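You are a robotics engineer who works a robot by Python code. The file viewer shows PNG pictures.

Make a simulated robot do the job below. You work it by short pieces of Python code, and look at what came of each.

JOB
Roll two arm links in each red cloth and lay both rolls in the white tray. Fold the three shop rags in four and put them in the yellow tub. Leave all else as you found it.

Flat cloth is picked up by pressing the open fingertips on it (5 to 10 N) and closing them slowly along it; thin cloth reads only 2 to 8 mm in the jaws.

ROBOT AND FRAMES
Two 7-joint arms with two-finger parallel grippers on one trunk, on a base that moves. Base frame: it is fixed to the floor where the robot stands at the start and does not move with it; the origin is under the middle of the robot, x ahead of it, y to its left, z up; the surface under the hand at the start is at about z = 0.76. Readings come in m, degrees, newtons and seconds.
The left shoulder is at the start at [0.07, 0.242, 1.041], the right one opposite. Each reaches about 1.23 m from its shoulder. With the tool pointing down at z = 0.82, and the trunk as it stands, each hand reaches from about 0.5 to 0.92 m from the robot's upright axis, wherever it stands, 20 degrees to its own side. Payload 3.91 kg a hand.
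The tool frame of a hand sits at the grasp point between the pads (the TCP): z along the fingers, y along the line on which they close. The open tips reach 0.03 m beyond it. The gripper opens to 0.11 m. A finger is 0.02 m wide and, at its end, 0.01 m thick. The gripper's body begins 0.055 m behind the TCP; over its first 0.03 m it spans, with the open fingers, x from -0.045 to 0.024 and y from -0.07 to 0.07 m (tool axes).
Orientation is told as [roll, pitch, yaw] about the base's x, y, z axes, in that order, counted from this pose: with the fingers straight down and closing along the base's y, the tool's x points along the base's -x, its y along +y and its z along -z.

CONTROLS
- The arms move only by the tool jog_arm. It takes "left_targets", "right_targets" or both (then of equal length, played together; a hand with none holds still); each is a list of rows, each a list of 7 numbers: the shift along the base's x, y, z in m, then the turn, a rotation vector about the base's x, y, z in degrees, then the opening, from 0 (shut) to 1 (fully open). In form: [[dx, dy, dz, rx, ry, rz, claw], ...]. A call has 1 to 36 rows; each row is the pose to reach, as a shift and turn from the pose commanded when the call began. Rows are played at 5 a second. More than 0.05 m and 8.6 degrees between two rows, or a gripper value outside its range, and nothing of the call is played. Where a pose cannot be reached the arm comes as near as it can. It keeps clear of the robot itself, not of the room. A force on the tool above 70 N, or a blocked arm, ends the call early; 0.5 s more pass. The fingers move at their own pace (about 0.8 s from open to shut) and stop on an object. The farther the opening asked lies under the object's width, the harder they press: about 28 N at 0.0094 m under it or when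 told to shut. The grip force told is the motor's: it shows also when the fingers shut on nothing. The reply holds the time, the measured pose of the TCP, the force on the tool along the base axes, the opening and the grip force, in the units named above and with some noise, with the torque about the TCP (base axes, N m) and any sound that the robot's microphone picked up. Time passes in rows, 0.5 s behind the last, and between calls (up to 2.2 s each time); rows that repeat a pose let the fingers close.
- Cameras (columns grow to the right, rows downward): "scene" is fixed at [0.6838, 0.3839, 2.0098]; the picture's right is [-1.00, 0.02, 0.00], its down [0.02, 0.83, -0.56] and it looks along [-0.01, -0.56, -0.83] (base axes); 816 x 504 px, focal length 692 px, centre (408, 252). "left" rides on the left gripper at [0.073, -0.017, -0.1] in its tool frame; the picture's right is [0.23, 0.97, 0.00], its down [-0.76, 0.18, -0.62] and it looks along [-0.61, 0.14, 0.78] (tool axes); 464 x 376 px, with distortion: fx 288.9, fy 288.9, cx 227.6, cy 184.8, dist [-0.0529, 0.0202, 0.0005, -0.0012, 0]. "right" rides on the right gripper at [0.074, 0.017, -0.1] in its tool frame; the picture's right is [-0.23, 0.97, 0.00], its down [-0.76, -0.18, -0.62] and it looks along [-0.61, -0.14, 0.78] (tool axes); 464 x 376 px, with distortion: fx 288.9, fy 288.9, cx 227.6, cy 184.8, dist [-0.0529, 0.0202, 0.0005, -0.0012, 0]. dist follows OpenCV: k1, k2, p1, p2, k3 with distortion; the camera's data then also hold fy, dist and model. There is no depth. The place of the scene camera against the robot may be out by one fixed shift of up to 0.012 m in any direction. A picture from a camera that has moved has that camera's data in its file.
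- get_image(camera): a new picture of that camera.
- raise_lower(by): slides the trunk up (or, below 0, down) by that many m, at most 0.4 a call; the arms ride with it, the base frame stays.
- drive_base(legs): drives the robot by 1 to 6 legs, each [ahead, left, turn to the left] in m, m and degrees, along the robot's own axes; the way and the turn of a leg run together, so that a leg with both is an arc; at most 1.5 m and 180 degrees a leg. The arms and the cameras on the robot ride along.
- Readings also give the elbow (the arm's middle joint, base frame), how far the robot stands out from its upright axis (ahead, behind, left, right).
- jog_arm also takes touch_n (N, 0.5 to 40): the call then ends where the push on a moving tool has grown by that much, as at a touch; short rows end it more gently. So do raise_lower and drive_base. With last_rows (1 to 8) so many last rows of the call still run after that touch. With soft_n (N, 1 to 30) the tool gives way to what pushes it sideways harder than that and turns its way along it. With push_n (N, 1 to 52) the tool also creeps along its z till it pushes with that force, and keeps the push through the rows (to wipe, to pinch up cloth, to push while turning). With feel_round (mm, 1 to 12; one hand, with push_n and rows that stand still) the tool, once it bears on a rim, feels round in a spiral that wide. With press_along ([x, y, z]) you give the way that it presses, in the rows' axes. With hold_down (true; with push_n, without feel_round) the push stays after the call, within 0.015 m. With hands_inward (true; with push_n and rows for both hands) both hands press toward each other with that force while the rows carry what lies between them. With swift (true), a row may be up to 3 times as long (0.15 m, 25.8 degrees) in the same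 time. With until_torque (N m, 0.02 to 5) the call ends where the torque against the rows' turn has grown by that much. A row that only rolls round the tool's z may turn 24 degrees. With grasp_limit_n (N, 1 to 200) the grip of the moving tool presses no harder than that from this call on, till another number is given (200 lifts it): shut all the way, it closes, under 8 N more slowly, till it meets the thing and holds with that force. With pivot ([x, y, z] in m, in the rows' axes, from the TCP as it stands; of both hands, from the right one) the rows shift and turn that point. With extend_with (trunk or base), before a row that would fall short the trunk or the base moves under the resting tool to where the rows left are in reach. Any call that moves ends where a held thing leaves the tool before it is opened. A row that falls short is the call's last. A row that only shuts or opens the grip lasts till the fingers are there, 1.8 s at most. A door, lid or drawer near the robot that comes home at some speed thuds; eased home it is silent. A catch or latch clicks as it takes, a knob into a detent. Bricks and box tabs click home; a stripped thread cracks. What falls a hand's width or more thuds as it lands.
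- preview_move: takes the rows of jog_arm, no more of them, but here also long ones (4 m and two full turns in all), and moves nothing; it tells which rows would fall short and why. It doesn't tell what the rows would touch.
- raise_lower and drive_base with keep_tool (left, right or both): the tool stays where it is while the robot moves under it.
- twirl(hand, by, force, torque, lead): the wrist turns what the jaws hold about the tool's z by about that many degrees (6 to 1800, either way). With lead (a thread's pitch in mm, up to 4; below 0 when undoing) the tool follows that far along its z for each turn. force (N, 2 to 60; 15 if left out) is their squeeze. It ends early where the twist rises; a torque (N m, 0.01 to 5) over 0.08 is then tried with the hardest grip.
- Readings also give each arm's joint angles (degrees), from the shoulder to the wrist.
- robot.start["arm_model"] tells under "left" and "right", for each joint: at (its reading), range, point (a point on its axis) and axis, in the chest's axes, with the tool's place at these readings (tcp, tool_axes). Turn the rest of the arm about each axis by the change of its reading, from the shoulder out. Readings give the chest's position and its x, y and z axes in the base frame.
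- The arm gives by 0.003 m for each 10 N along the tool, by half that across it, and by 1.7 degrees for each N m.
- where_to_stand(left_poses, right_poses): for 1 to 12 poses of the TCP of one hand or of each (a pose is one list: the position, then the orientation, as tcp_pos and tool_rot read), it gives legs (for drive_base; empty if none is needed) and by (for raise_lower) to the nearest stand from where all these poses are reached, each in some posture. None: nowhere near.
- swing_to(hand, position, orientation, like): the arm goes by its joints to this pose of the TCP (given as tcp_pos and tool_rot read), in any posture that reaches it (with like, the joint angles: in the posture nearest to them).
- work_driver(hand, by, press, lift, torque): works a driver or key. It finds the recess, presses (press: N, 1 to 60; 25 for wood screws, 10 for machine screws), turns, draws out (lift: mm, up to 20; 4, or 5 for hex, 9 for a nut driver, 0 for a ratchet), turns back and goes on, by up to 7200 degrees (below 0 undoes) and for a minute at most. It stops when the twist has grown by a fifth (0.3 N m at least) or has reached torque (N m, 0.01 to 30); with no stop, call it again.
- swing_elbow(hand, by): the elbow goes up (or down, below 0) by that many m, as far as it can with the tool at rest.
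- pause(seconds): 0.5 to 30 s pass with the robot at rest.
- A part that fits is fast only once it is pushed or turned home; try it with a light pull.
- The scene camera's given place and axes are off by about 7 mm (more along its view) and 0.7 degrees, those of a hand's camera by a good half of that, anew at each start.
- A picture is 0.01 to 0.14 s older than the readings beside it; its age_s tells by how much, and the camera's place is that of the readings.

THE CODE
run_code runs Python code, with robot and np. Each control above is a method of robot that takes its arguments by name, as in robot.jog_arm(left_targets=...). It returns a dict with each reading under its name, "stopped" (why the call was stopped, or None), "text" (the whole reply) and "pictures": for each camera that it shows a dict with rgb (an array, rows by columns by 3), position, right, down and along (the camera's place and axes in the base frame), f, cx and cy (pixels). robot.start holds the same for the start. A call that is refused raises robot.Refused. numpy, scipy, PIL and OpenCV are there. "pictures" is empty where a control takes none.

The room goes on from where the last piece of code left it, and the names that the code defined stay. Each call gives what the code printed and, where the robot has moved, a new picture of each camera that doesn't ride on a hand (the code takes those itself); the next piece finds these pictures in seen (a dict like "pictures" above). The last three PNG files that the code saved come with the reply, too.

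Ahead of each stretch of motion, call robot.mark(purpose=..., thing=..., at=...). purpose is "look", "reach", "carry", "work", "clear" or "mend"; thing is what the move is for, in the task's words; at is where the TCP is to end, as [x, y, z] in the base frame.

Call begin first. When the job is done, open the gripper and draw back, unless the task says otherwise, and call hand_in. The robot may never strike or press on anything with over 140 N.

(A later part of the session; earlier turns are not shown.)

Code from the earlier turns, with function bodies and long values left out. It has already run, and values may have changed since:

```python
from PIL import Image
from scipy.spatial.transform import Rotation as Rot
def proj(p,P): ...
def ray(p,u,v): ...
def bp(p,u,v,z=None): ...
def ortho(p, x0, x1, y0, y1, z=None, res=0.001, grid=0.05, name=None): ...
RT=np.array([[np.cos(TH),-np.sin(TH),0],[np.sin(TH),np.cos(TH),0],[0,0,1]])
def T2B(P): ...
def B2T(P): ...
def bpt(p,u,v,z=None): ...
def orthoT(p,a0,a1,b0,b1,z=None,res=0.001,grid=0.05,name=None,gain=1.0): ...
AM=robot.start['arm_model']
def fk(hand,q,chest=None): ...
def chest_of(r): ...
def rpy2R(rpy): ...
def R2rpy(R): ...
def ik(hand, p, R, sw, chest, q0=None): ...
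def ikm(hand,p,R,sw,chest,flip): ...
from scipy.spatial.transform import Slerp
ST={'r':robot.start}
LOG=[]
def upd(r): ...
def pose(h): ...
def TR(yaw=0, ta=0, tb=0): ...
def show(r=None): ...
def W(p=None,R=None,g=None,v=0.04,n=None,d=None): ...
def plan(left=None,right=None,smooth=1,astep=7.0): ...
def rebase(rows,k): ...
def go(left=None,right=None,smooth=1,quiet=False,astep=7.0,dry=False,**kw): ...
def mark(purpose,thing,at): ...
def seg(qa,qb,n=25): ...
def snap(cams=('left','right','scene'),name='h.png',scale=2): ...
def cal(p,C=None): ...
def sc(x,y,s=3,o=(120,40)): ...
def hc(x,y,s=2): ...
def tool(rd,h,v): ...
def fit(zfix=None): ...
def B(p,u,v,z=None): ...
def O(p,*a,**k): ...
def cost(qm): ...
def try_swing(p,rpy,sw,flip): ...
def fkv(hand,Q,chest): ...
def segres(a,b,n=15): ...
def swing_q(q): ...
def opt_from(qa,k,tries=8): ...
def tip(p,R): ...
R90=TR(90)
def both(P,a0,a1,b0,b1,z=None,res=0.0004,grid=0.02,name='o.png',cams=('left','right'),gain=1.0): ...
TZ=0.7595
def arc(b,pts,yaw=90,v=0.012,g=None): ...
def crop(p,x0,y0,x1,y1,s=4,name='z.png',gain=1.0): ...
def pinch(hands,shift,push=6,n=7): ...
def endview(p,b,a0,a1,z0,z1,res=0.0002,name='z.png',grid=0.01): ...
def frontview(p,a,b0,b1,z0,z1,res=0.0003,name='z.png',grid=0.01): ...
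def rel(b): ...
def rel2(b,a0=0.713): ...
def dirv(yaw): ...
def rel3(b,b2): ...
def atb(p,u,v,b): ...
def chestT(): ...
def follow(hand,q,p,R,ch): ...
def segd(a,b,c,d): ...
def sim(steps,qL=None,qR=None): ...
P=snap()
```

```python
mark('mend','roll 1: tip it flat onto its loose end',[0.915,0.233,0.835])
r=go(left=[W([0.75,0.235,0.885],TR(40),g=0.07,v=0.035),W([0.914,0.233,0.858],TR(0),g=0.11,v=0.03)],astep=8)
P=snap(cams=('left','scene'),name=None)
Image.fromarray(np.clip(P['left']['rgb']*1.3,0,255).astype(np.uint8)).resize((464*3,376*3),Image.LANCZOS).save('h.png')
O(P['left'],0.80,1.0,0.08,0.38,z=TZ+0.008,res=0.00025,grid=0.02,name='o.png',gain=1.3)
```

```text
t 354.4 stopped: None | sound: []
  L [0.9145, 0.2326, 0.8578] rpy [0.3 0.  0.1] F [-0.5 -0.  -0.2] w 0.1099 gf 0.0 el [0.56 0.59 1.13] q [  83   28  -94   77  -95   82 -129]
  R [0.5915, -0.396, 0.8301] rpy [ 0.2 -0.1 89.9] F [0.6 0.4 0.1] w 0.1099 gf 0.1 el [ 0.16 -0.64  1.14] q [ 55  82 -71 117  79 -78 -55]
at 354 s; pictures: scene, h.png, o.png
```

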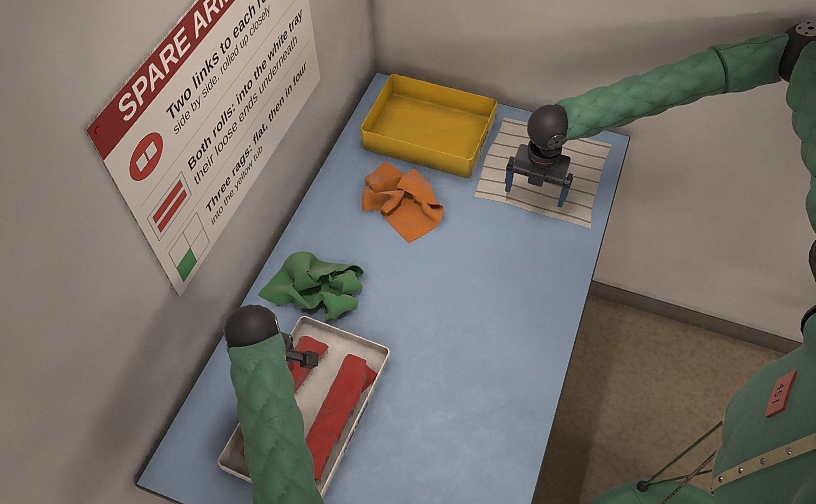

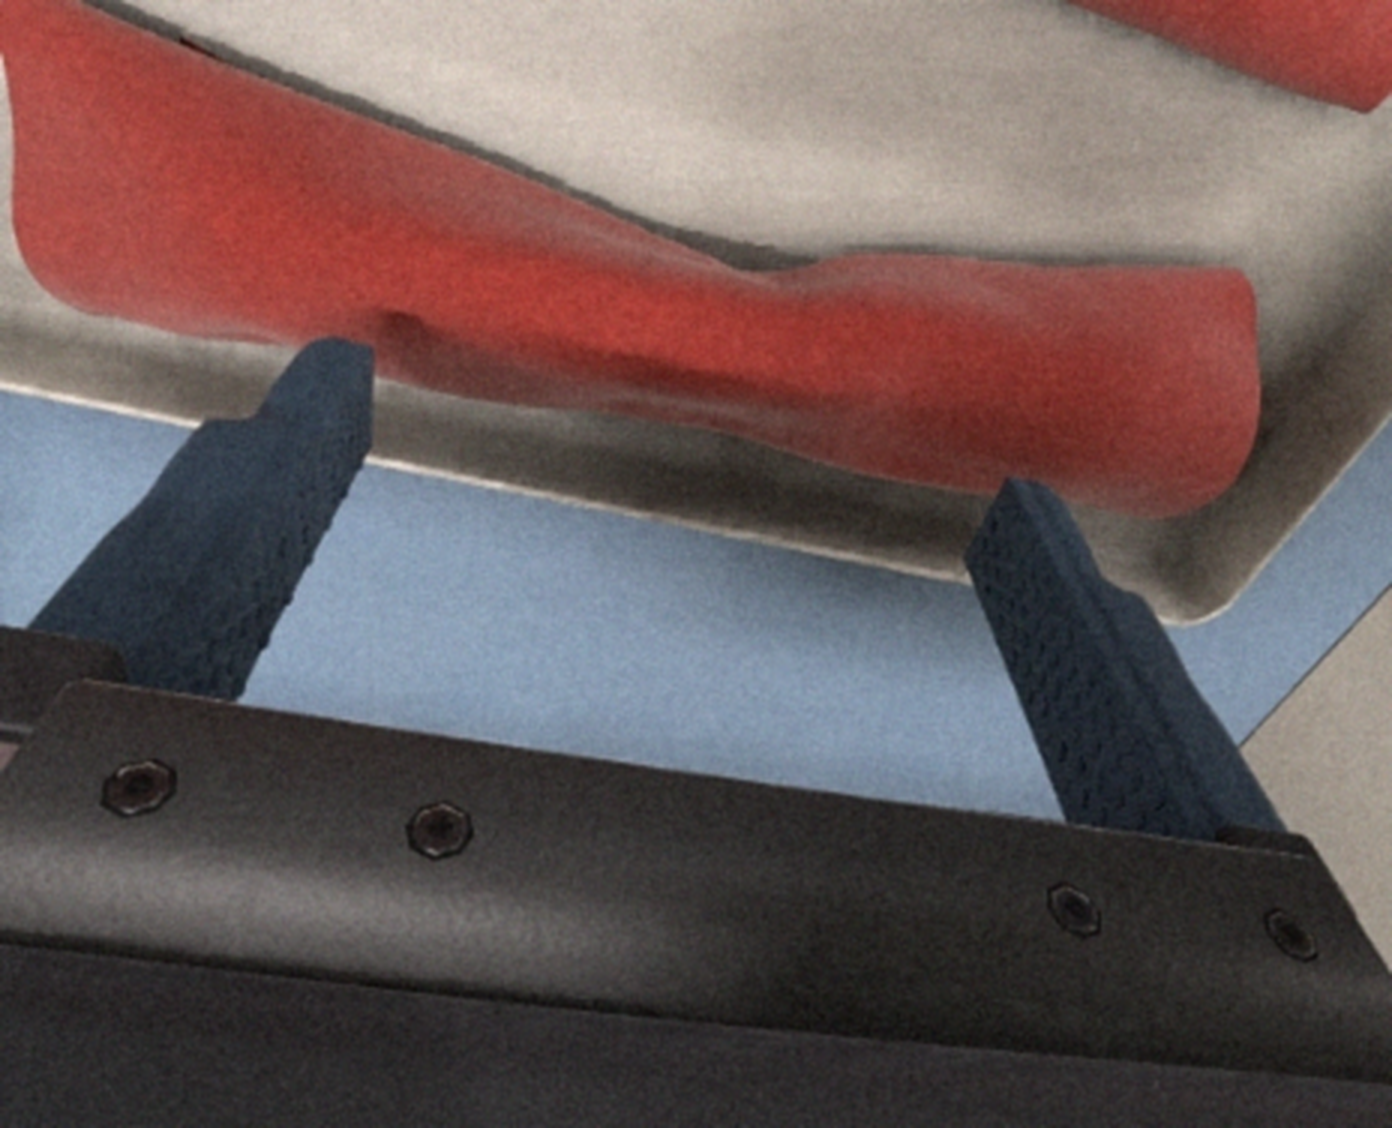

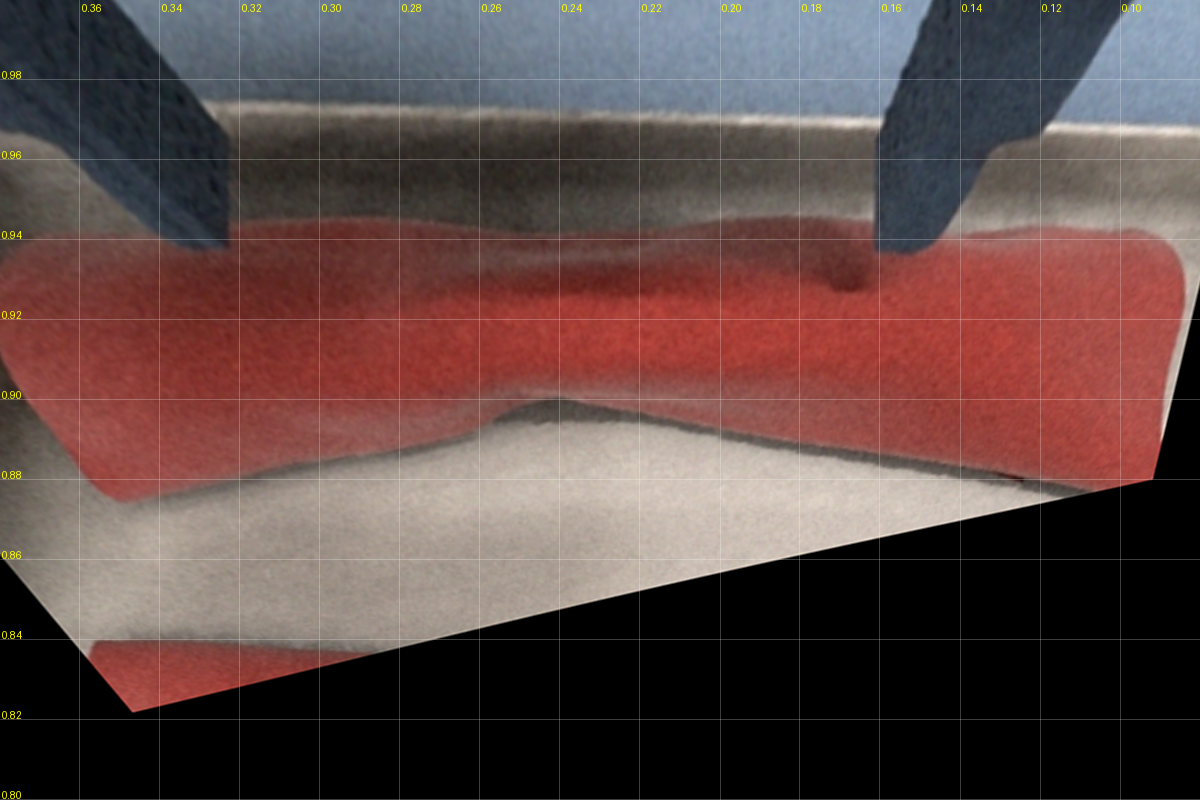

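```python
r=go(left=[W([0.916,0.233,0.845],v=0.01),W([0.916,0.233,0.808],v=0.004)],smooth=0,touch_n=1.5)
P1=snap(cams=('left','scene'),name=None)
Image.fromarray(np.clip(P1['left']['rgb']*1.3,0,255).astype(np.uint8)).resize((464*3,376*3),Image.LANCZOS).save('h.png')
print(B2T(r['left_torque']))
```

```text
t 356.4 stopped: stopped in row 7 (left hand): the force on the tool changed by as much as was asked; the commanded pose now lies on the row's line, as far along as the tool got | sound: []
  L [0.916, 0.2323, 0.8334] rpy [0.3 0.1 0.2] F [-0.4 -0.1 -0.2] w 0.1099 gf 0.2 el [0.56 0.59 1.12] q [  82   27  -94   76  -96   80 -130]
  R [0.592, -0.396, 0.8295] rpy [ 0.3 -0.2 90. ] F [ 0.6  0.3 -0.1] w 0.1099 gf 0.1 el [ 0.16 -0.64  1.14] q [ 55  82 -71 117  79 -78 -55]
[ 0.015 -0.037  0.   ]
at 356 s; pictures: scene, h.png
```

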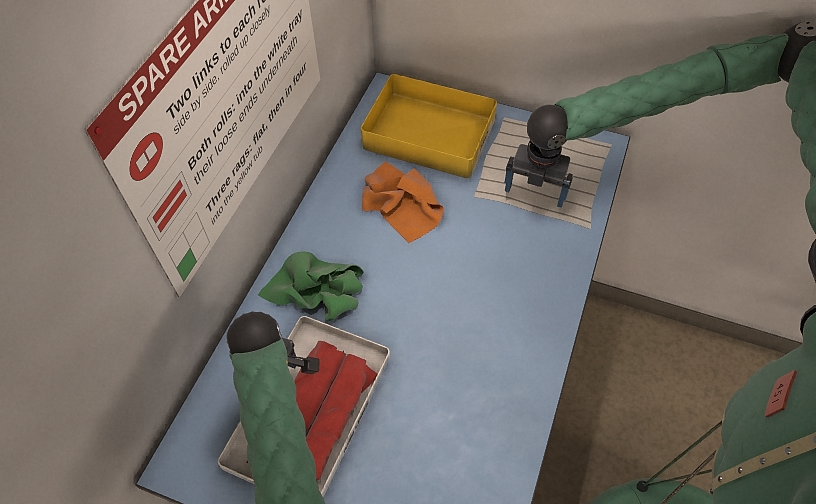

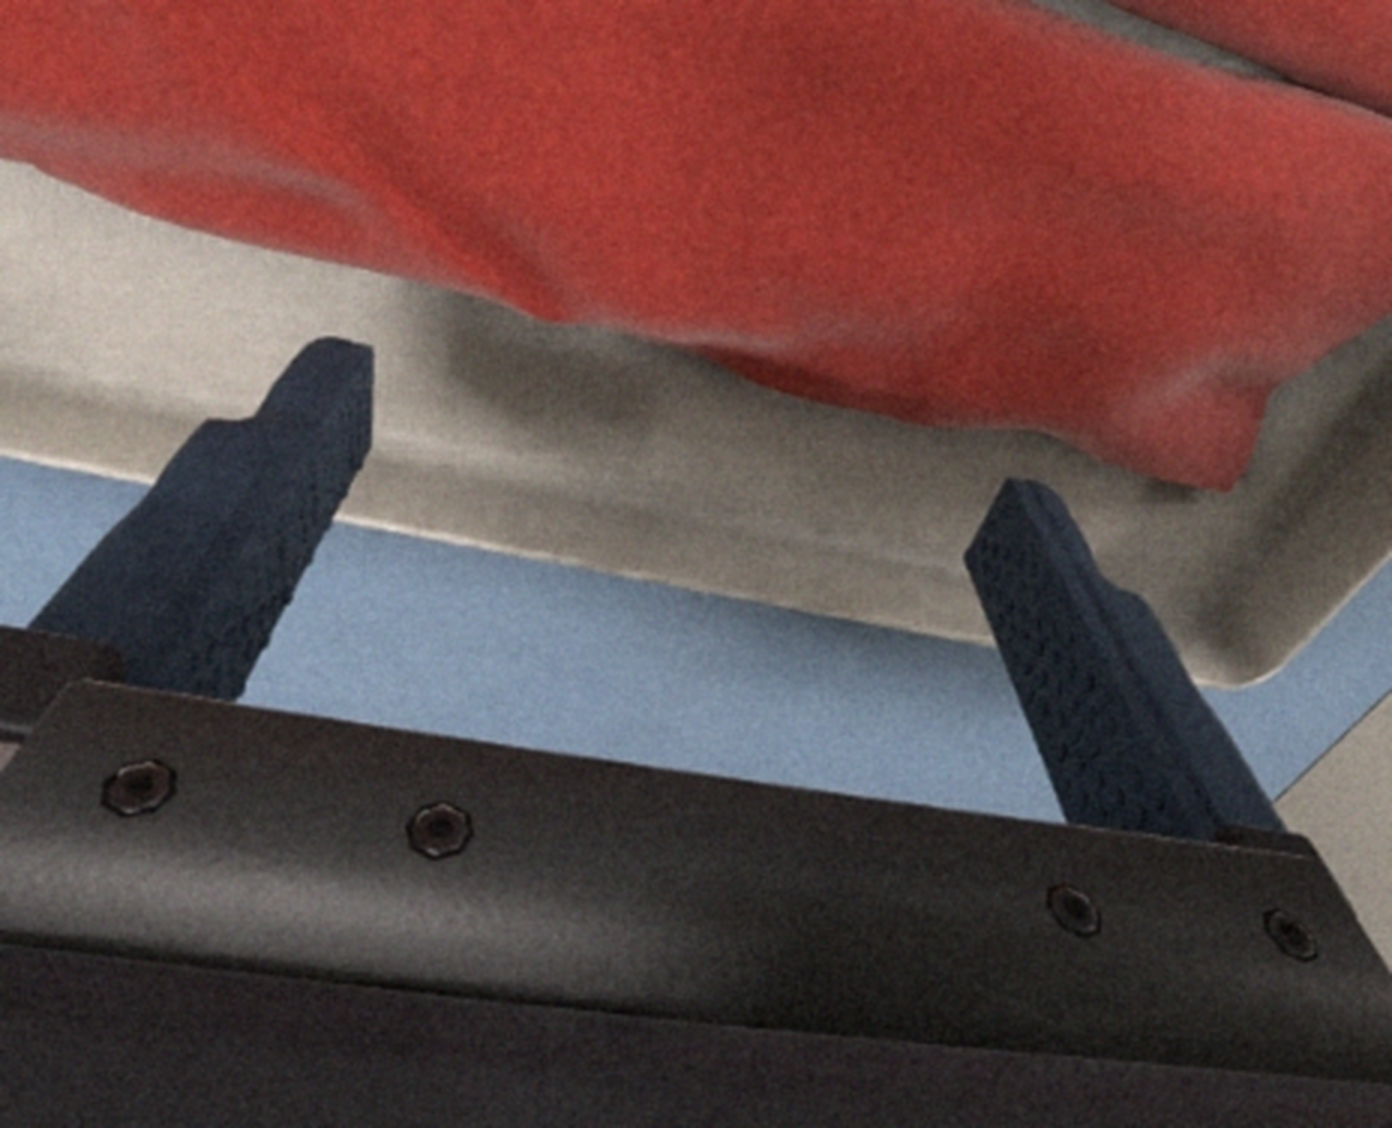

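```python
O(P1['left'],0.80,1.0,0.08,0.38,z=TZ+0.01,res=0.00025,grid=0.02,name='o.png',gain=1.3)
O(P1['scene'],0.74,0.98,0.04,0.40,z=TZ+0.015,res=0.0003,grid=0.02,name='s.png',gain=1.2)
print(r['text'][-400:])
```

```text
(down, up): [-0.634, 0.306]
robot x, y, heading: [0.0457, 0.1251, -22.0]
stands out: [0.98, 0.27, 0.54, 0.86]
chest position: [0.0574, 0.1158, 1.1883]
chest axes: [[0.928, -0.3725, -0.0094], [0.3725, 0.928, 0.0031], [0.0075, -0.0064, 1.0]]
stopped in row 7 (left hand): the force on the tool changed by as much as was asked; the commanded pose now lies on the row's line, as far along as the tool got
at 356 s; pictures: o.png, s.png
```

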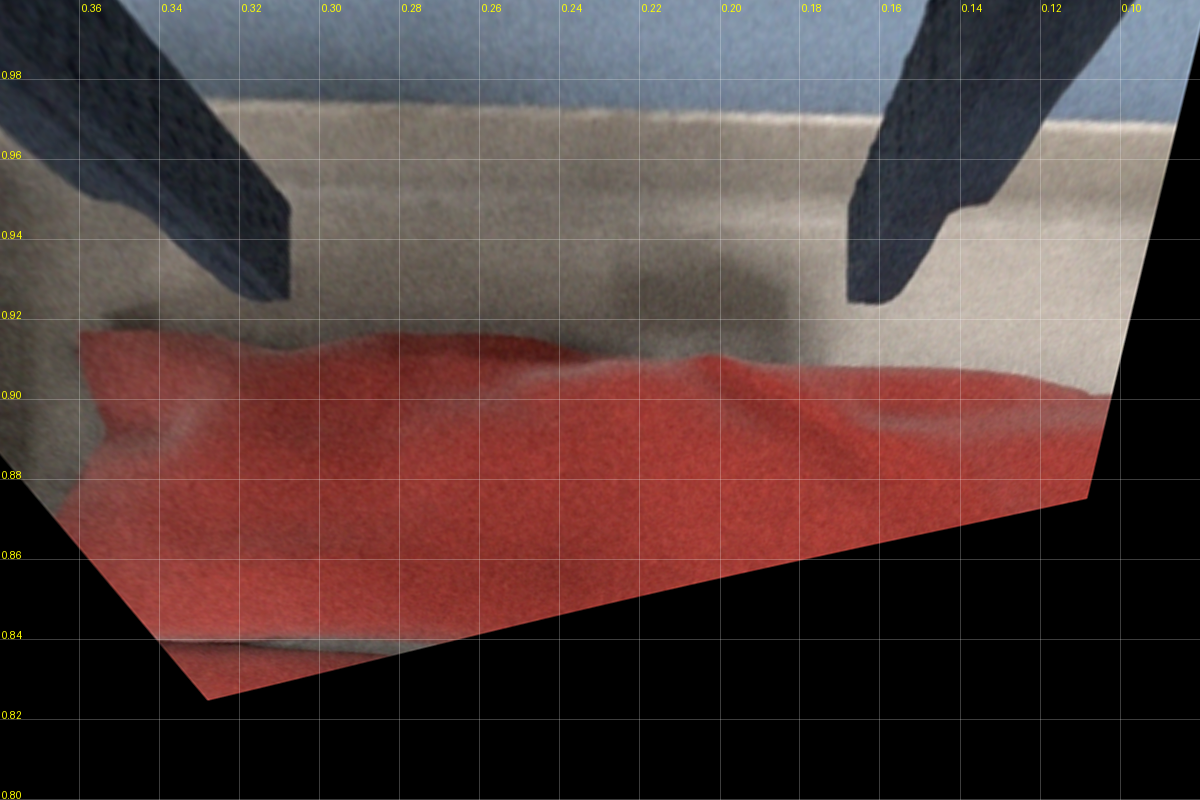

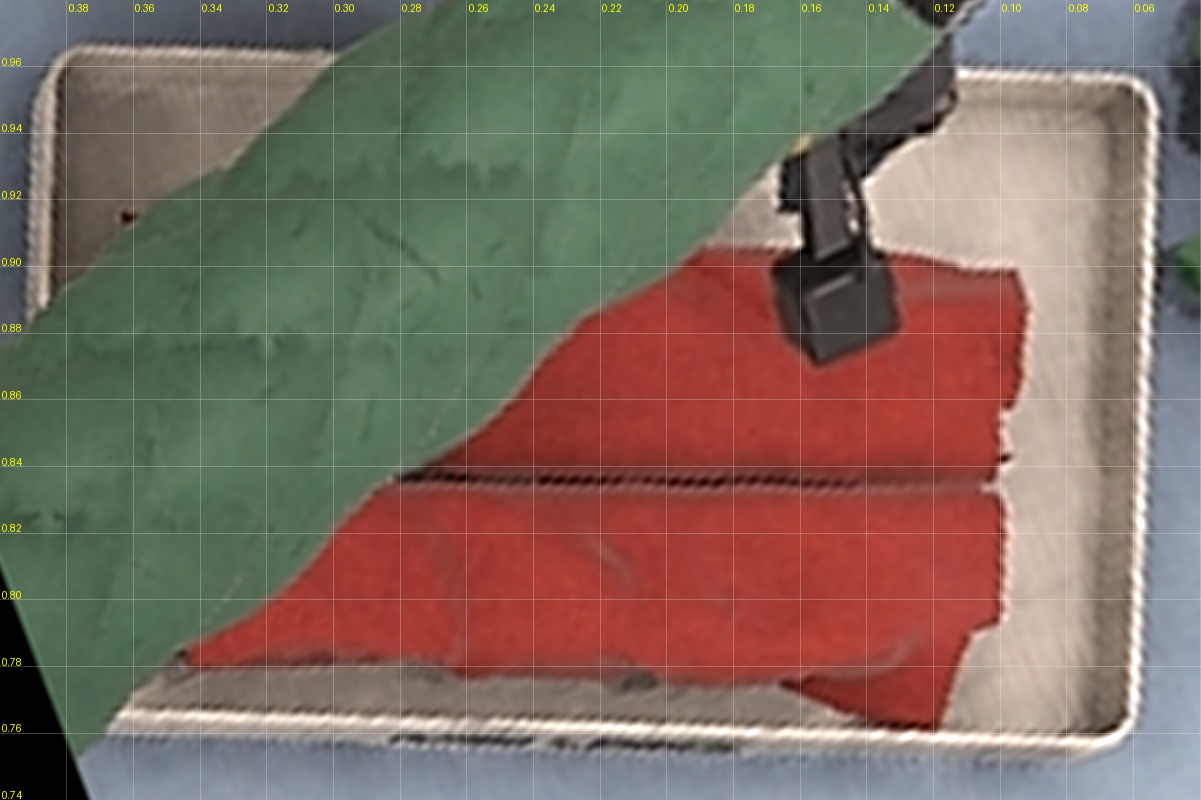

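```python
mark('work','roll 1: roll it forward onto its loose end',[0.915,0.233,0.816])
r=go(left=[W([0.870,0.233,0.833],v=0.016)],quiet=True)
P=snap(cams=('left','scene'),name=None)
r=go(left=[W([0.870,0.233,0.806],v=0.004)],smooth=0,touch_n=1.5)
P1=snap(cams=('left','scene'),name=None)
if r['stopped']:
    r=go(left=[W(n=1),W(d=[0.024,0,0],v=0.003)],smooth=0,push_n=2)
P2=snap(cams=('left','scene'),name=None)
ims=[np.array(O(x['left'],0.80,0.98,0.08,0.38,z=TZ+0.012,res=0.00035,grid=0.02,gain=1.3)) for x in (P,P1,P2)]
Image.fromarray(np.vstack(ims)).save('o.png')
im=np.hstack([P1['left']['rgb'],P2['left']['rgb']]); Image.fromarray(np.clip(im*1.3,0,255).astype(np.uint8)).resize((im.shape[1]*2,im.shape[0]*2),Image.LANCZOS).save('h.png')
O(P2['scene'],0.74,0.98,0.04,0.40,z=TZ+0.015,res=0.0004,grid=0.02,name='s.png',gain=1.2)
```

```text
t 359.7 stopped: stopped in row 7 (left hand): the force on the tool changed by as much as was asked; the commanded pose now lies on the row's line, as far along as the tool got | sound: []
  L [0.8702, 0.233, 0.815] rpy [0.2 0.1 0.1] F [-0.5  0.2  1. ] w 0.1099 gf 0.0 el [0.55 0.61 1.11] q [  81   30  -95   84  -97   79 -125]
  R [0.5917, -0.396, 0.8297] rpy [ 0.3 -0.2 90. ] F [0.8 0.2 0. ] w 0.1099 gf 0.0 el [ 0.16 -0.64  1.14] q [ 55  82 -71 117  79 -78 -55]
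t 362.0 stopped: None | sound: []
  L [0.8936, 0.2335, 0.8145] rpy [0.3 0.1 0.1] F [-0.9  0.1  1.7] w 0.1099 gf 0.1 el [0.56 0.6  1.11] q [  81   28  -95   80  -97   79 -128]
  R [0.5916, -0.396, 0.8299] rpy [ 0.2 -0.2 90. ] F [ 0.9  0.2 -0.1] w 0.1099 gf 0.1 el [ 0.16 -0.64  1.14] q [ 55  82 -71 117  79 -78 -55]
at 362 s; pictures: scene, o.png, h.png, s.png
```

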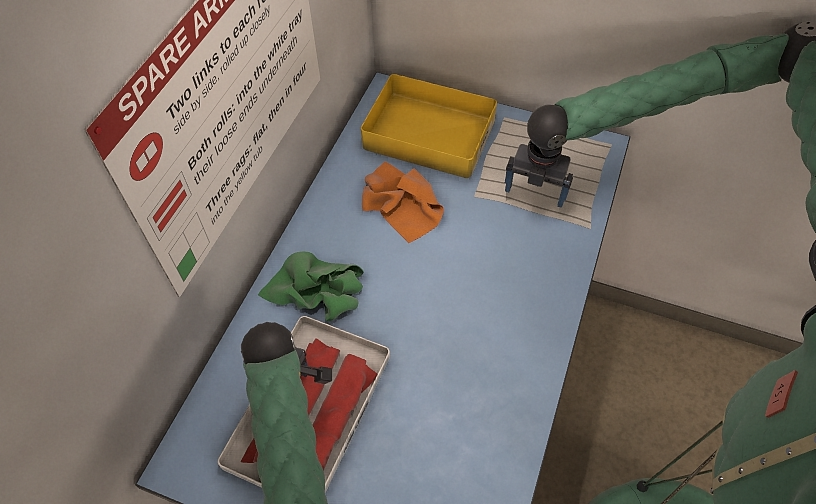

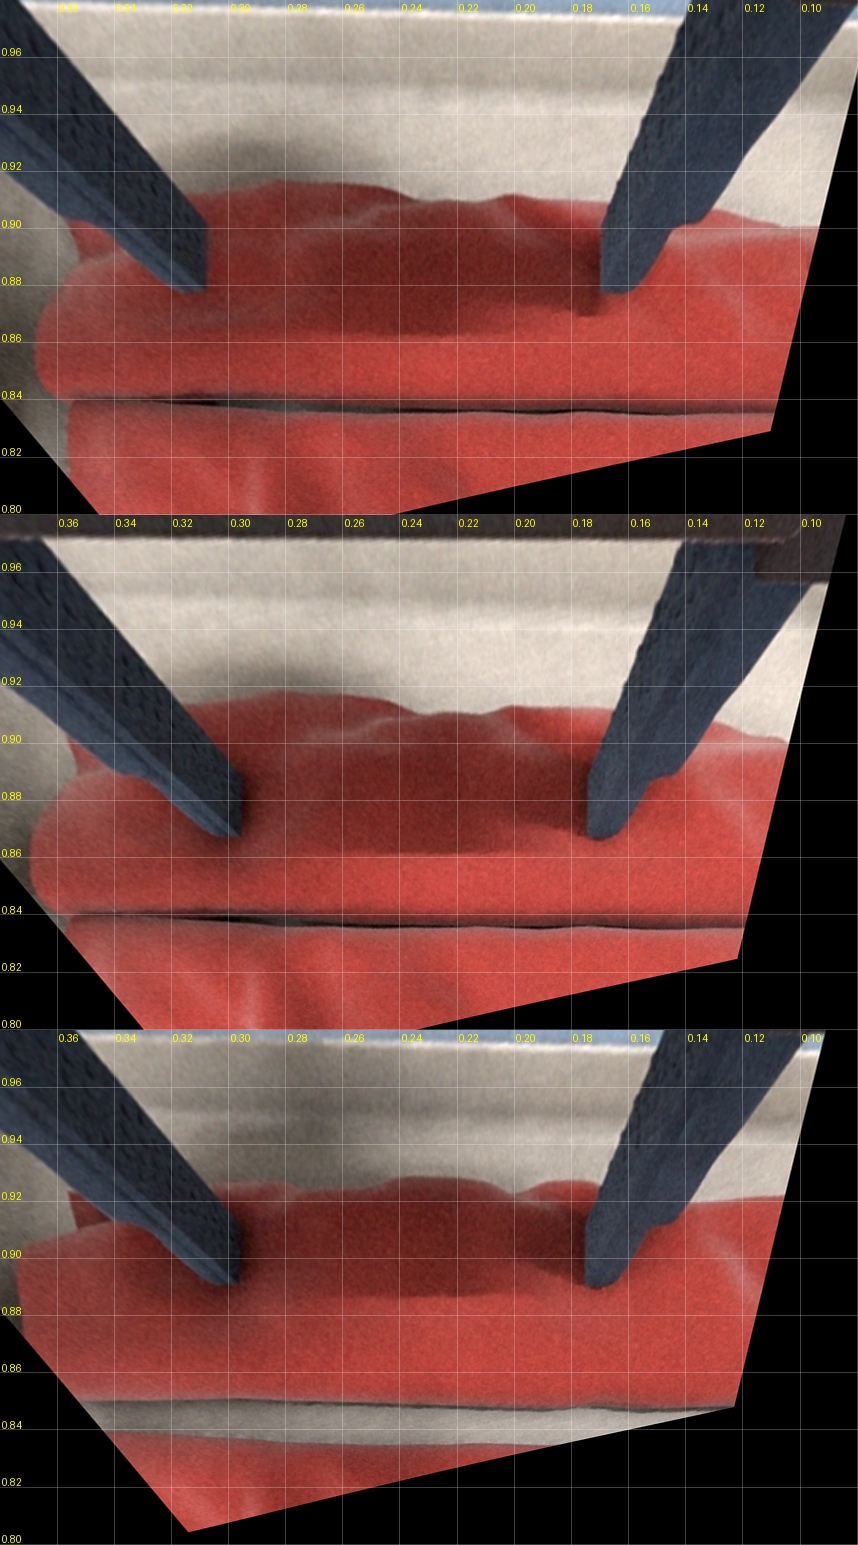

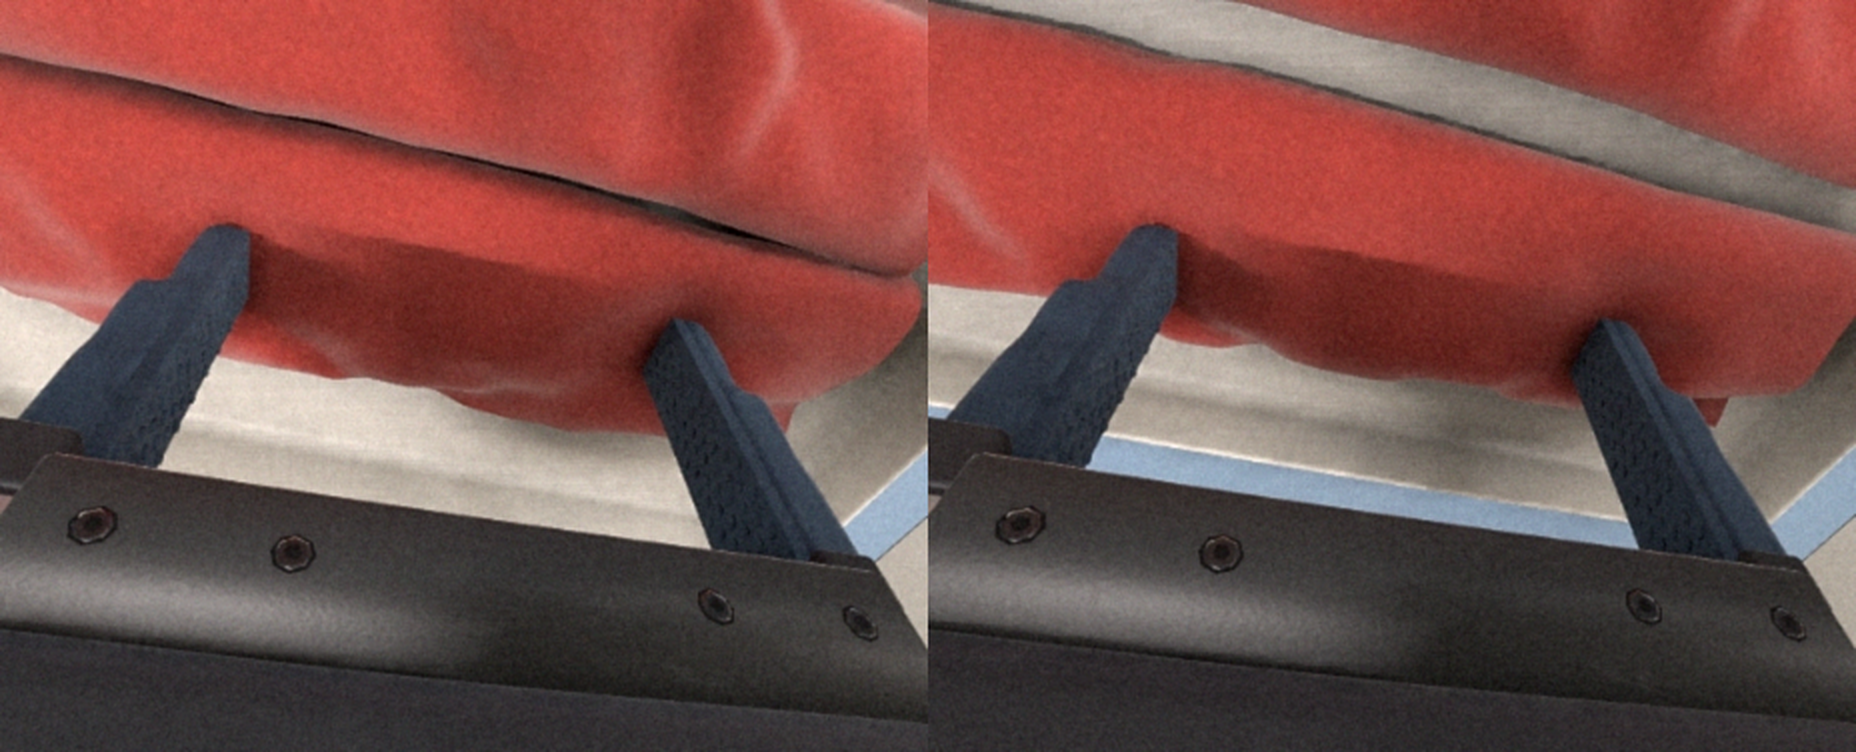

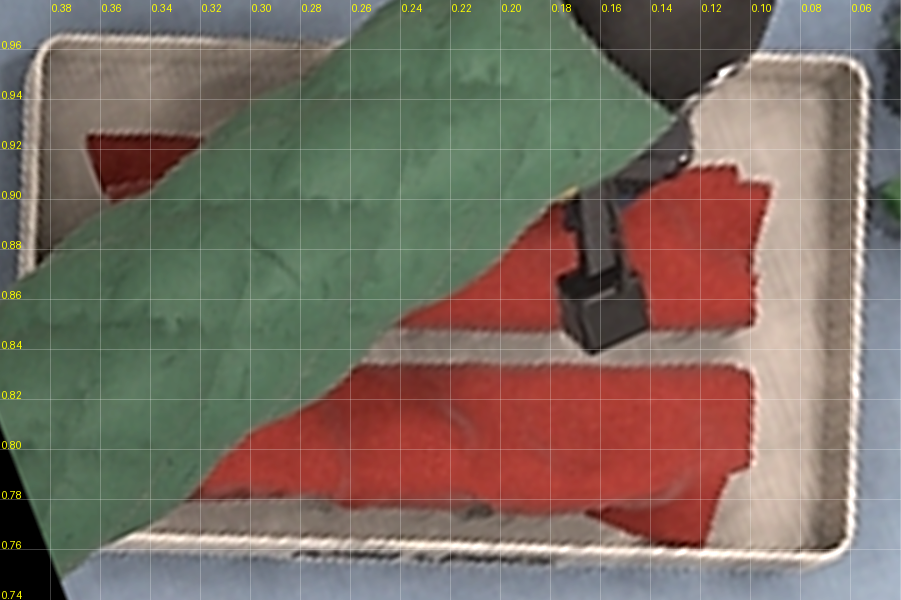

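```python
r=go(left=[W(d=[0,0,0.016],v=0.008),W([0.864,0.233,0.83],v=0.015),W([0.864,0.233,0.823],v=0.008)],quiet=True)
r=go(left=[W([0.864,0.233,0.808],v=0.003)],smooth=0,touch_n=1.5)
P1=snap(cams=('left','scene'),name=None)
if r['stopped']:
    r=go(left=[W(n=1),W(d=[0.024,0,0],v=0.003)],smooth=0,push_n=2)
P2=snap(cams=('left','scene'),name=None)
ims=[np.array(O(x['left'],0.80,0.98,0.08,0.38,z=TZ+0.015,res=0.0003,grid=0.02,gain=1.3)) for x in (P1,P2)]
Image.fromarray(np.vstack(ims)).save('o.png')
im=np.hstack([P1['left']['rgb'],P2['left']['rgb']]); Image.fromarray(np.clip(im*1.3,0,255).astype(np.uint8)).resize((im.shape[1]*2,im.shape[0]*2),Image.LANCZOS).save('h.png')
O(P2['scene'],0.74,0.98,0.04,0.40,z=TZ+0.015,res=0.0004,grid=0.02,name='s.png',gain=1.2)
print([B2T(l['left_torque']) for l in LOG[-6:]])
```

```text
t 365.0 stopped: stopped in row 4 (left hand): the force on the tool changed by as much as was asked; the commanded pose now lies on the row's line, as far along as the tool got | sound: []
  L [0.8642, 0.2326, 0.8153] rpy [0.2 0.1 0.1] F [-0.8  0.   0.6] w 0.1099 gf 0.1 el [0.55 0.62 1.11] q [  81   30  -95   85  -98   80 -124]
  R [0.5917, -0.396, 0.8298] rpy [ 0.2 -0.2 90. ] F [ 0.9  0.  -0.1] w 0.1099 gf 0.0 el [ 0.16 -0.64  1.14] q [ 55  82 -71 117  79 -78 -55]
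t 367.1 stopped: None | sound: []
  L [0.8878, 0.2331, 0.8151] rpy [0.1 0.1 0. ] F [-0.9 -0.1  1.8] w 0.1099 gf 0.0 el [0.55 0.6  1.11] q [  81   29  -95   81  -97   80 -127]
  R [0.5916, -0.3961, 0.8299] rpy [ 0.2 -0.2 90. ] F [ 0.9  0.1 -0.1] w 0.1099 gf 0.0 el [ 0.16 -0.64  1.14] q [ 55  82 -71 117  79 -78 -55]
[array([-0.037, -0.015, -0.01 ]), array([-0.069, -0.017, -0.01 ]), array([-0.041, -0.006, -0.01 ]), array([-0.007, -0.035,  0.   ]), array([-0.045, -0.05 , -0.02 ]), array([-0.115, -0.035, -0.03 ])]
at 367 s; pictures: scene, o.png, h.png, s.png
```

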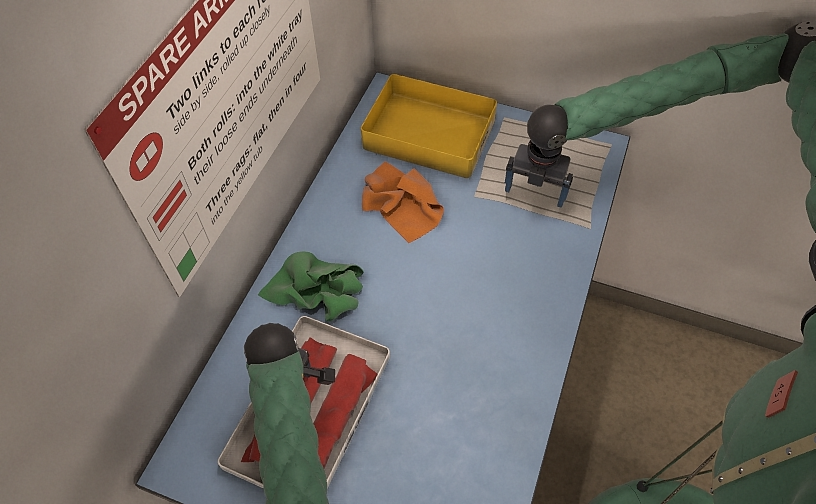

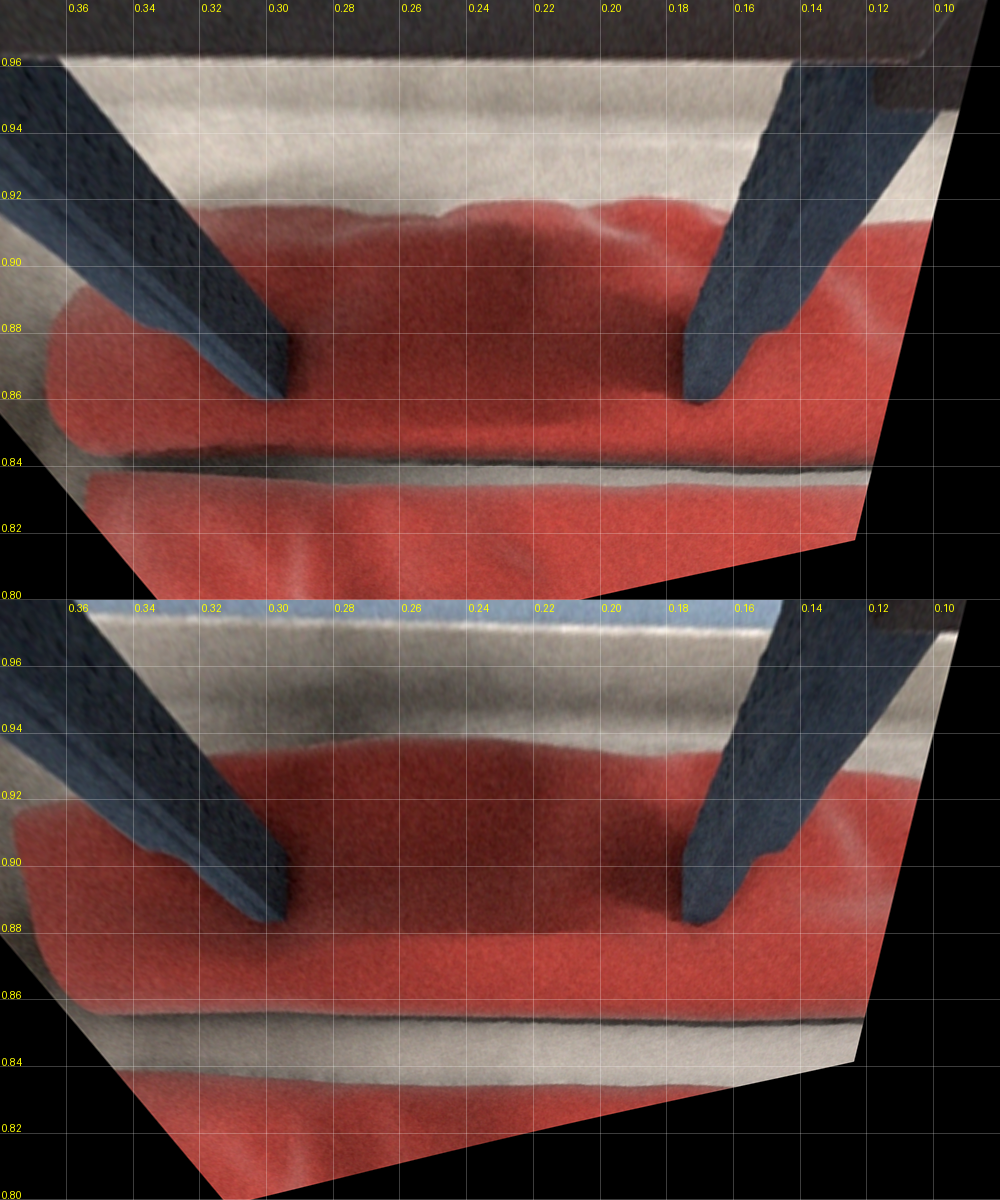

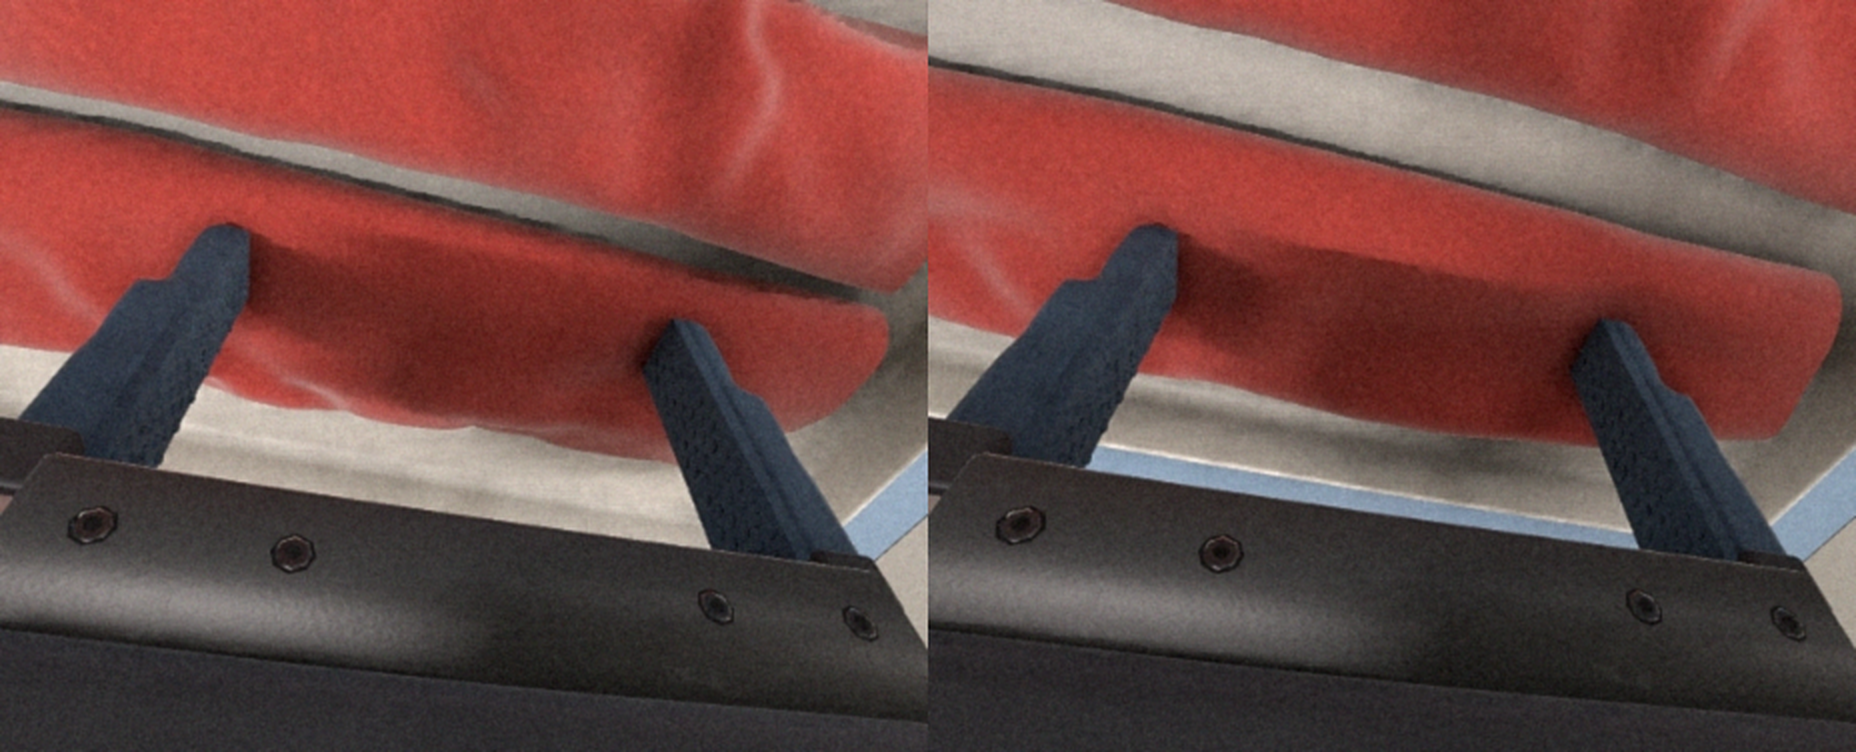

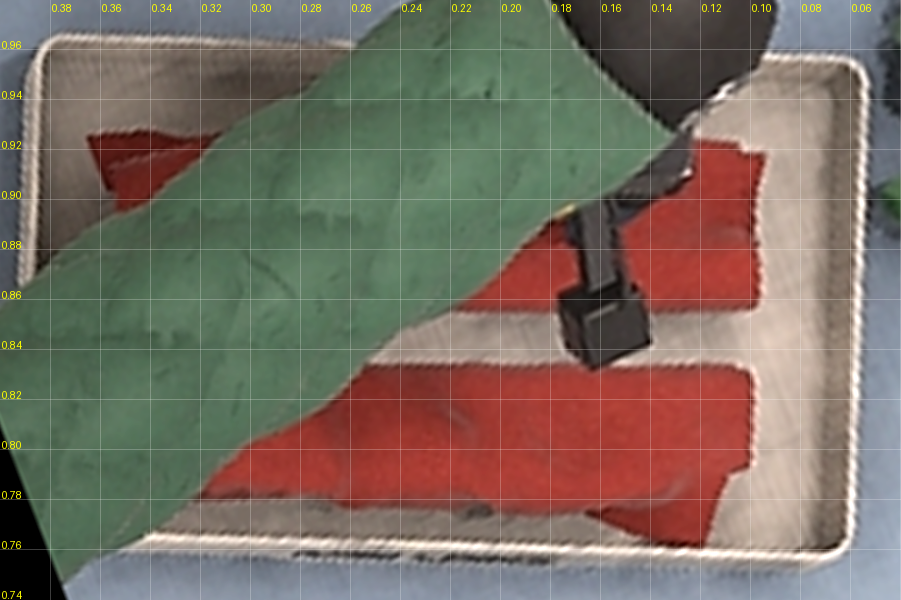

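```python
mark('mend','roll 1: lift it and draw its end under again',[0.878,0.233,0.797])
r=go(left=[W([0.888,0.233,0.842],TR(4),v=0.014),W([0.879,0.233,0.842],R90,g=0.060,v=0.02)],astep=8.3,quiet=True)
P=snap(cams=('left','scene'),name=None)
O(P['left'],0.80,0.98,0.14,0.40,z=TZ+0.018,res=0.0003,grid=0.02,name='o.png',gain=1.4)
r=go(left=[W([0.879,0.233,0.825],v=0.01),W([0.879,0.233,0.795],v=0.004)],smooth=0,touch_n=2.5)
P1=snap(cams=('left','scene'),name=None)
im=np.hstack([P['left']['rgb'],P1['left']['rgb']]); Image.fromarray(np.clip(im*1.3,0,255).astype(np.uint8)).resize((im.shape[1]*2,im.shape[0]*2),Image.LANCZOS).save('h.png')
print(B2T(r['left_torque']))
```

```text
t 373.3 stopped: stopped in row 10 (left hand): the force on the tool changed by as much as was asked; the commanded pose now lies on the row's line, as far along as the tool got | sound: []
  L [0.8792, 0.2328, 0.798] rpy [ 0.1 -0.5 89.8] F [-0.1 -0.5  1.4] w 0.0601 gf 0.0 el [0.55 0.61 1.08] q [  78   29  -92   82 -100   81  -37]
  R [0.5917, -0.396, 0.8298] rpy [ 0.2 -0.2 90. ] F [ 0.9  0.1 -0.2] w 0.1099 gf 0.0 el [ 0.16 -0.64  1.14] q [ 55  82 -71 117  79 -78 -55]
[-0.011 -0.134 -0.02 ]
at 373 s; pictures: scene, o.png, h.png
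```

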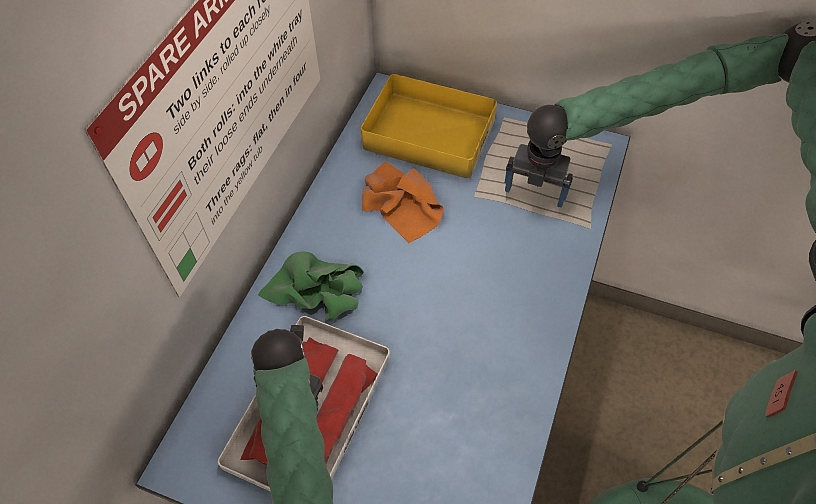

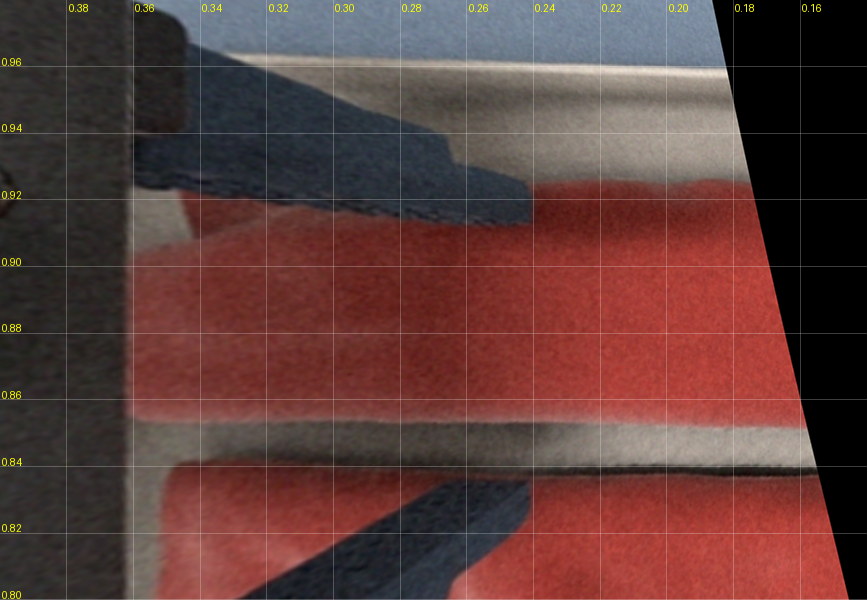

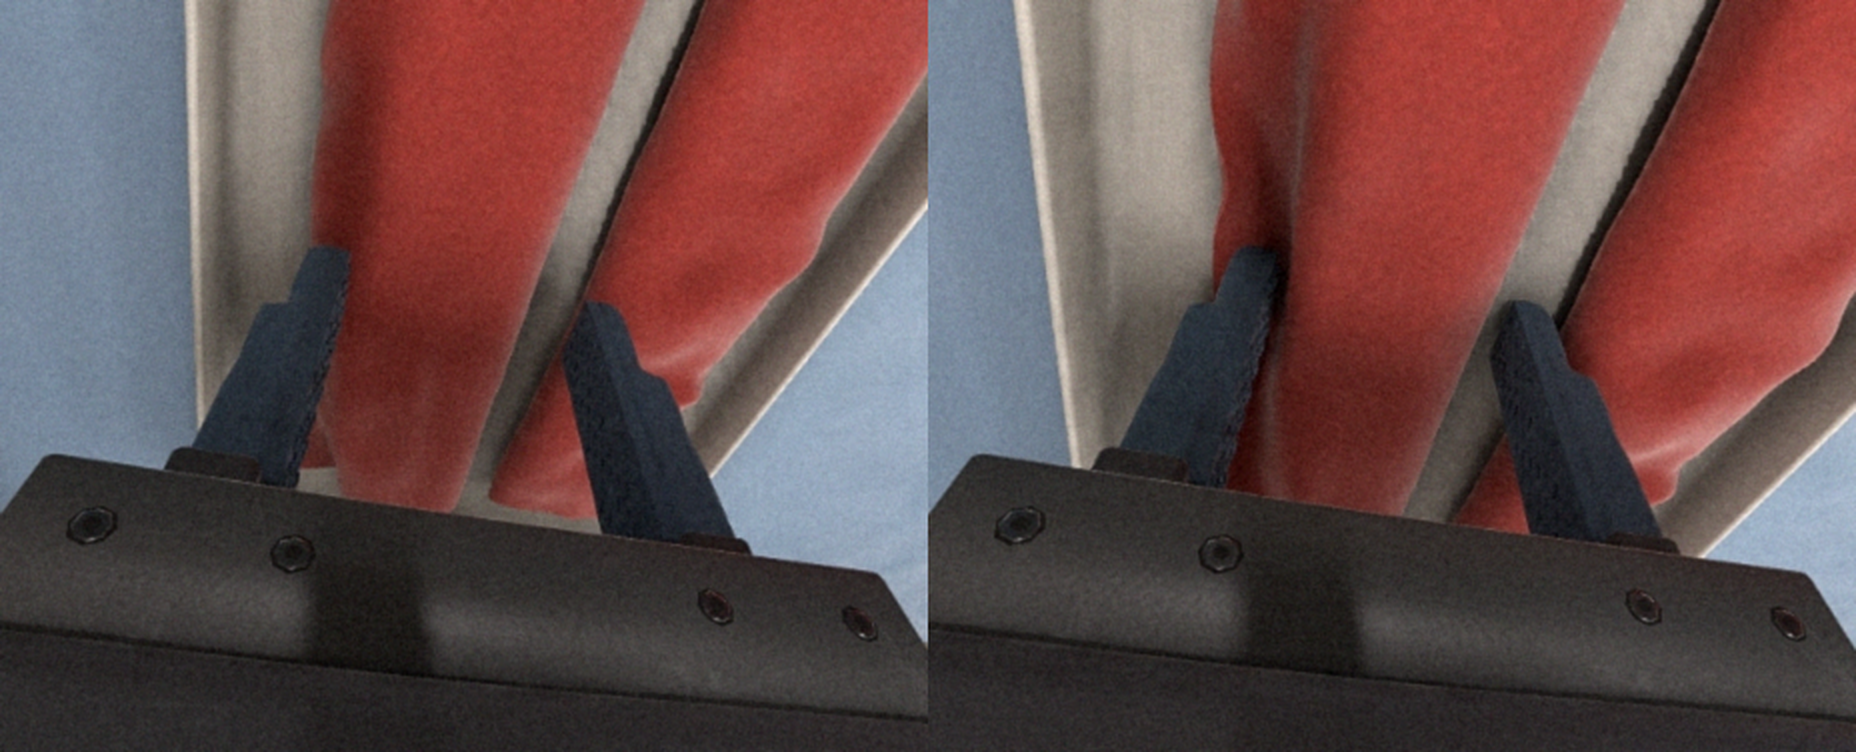

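```python
r=go(left=[W(d=[0.008,0,0.001],g=0.039,n=5),W(g=0.026,n=3),W(n=1)],smooth=0,grasp_limit_n=9)
Pb=snap(cams=('left',),name=None)
r=go(left=[W(d=[0,0,0.010],v=0.003),W(n=1)],smooth=0)
Pc=snap(cams=('left',),name=None)
im=np.hstack([Pb['left']['rgb'],Pc['left']['rgb']]); Image.fromarray(np.clip(im*1.3,0,255).astype(np.uint8)).resize((im.shape[1]*2,im.shape[0]*2),Image.LANCZOS).save('h.png')
```

```text
t 376.2 stopped: None | sound: []
  L [0.8872, 0.2331, 0.7986] rpy [ 0.1 -0.5 90.1] F [-0.4  0.3  0.8] w 0.037 gf 8.4 el [0.55 0.6  1.08] q [  78   29  -92   80 -100   81  -37]
  R [0.5916, -0.396, 0.8299] rpy [ 0.2 -0.2 90. ] F [ 0.8  0.1 -0.1] w 0.1099 gf 0.0 el [ 0.16 -0.64  1.14] q [ 55  82 -71 117  79 -78 -55]
t 377.3 stopped: None | sound: []
  L [0.8874, 0.2329, 0.8083] rpy [ 0.1 -0.5 90.1] F [-0.2 -0.1 -1. ] w 0.037 gf 8.4 el [0.55 0.6  1.09] q [  78   29  -92   80 -100   81  -37]
  R [0.5916, -0.3961, 0.83] rpy [ 0.2 -0.2 90. ] F [0.9 0.1 0. ] w 0.1099 gf 0.1 el [ 0.16 -0.64  1.14] q [ 55  82 -71 117  79 -78 -55]
at 377 s; pictures: scene, h.png
```

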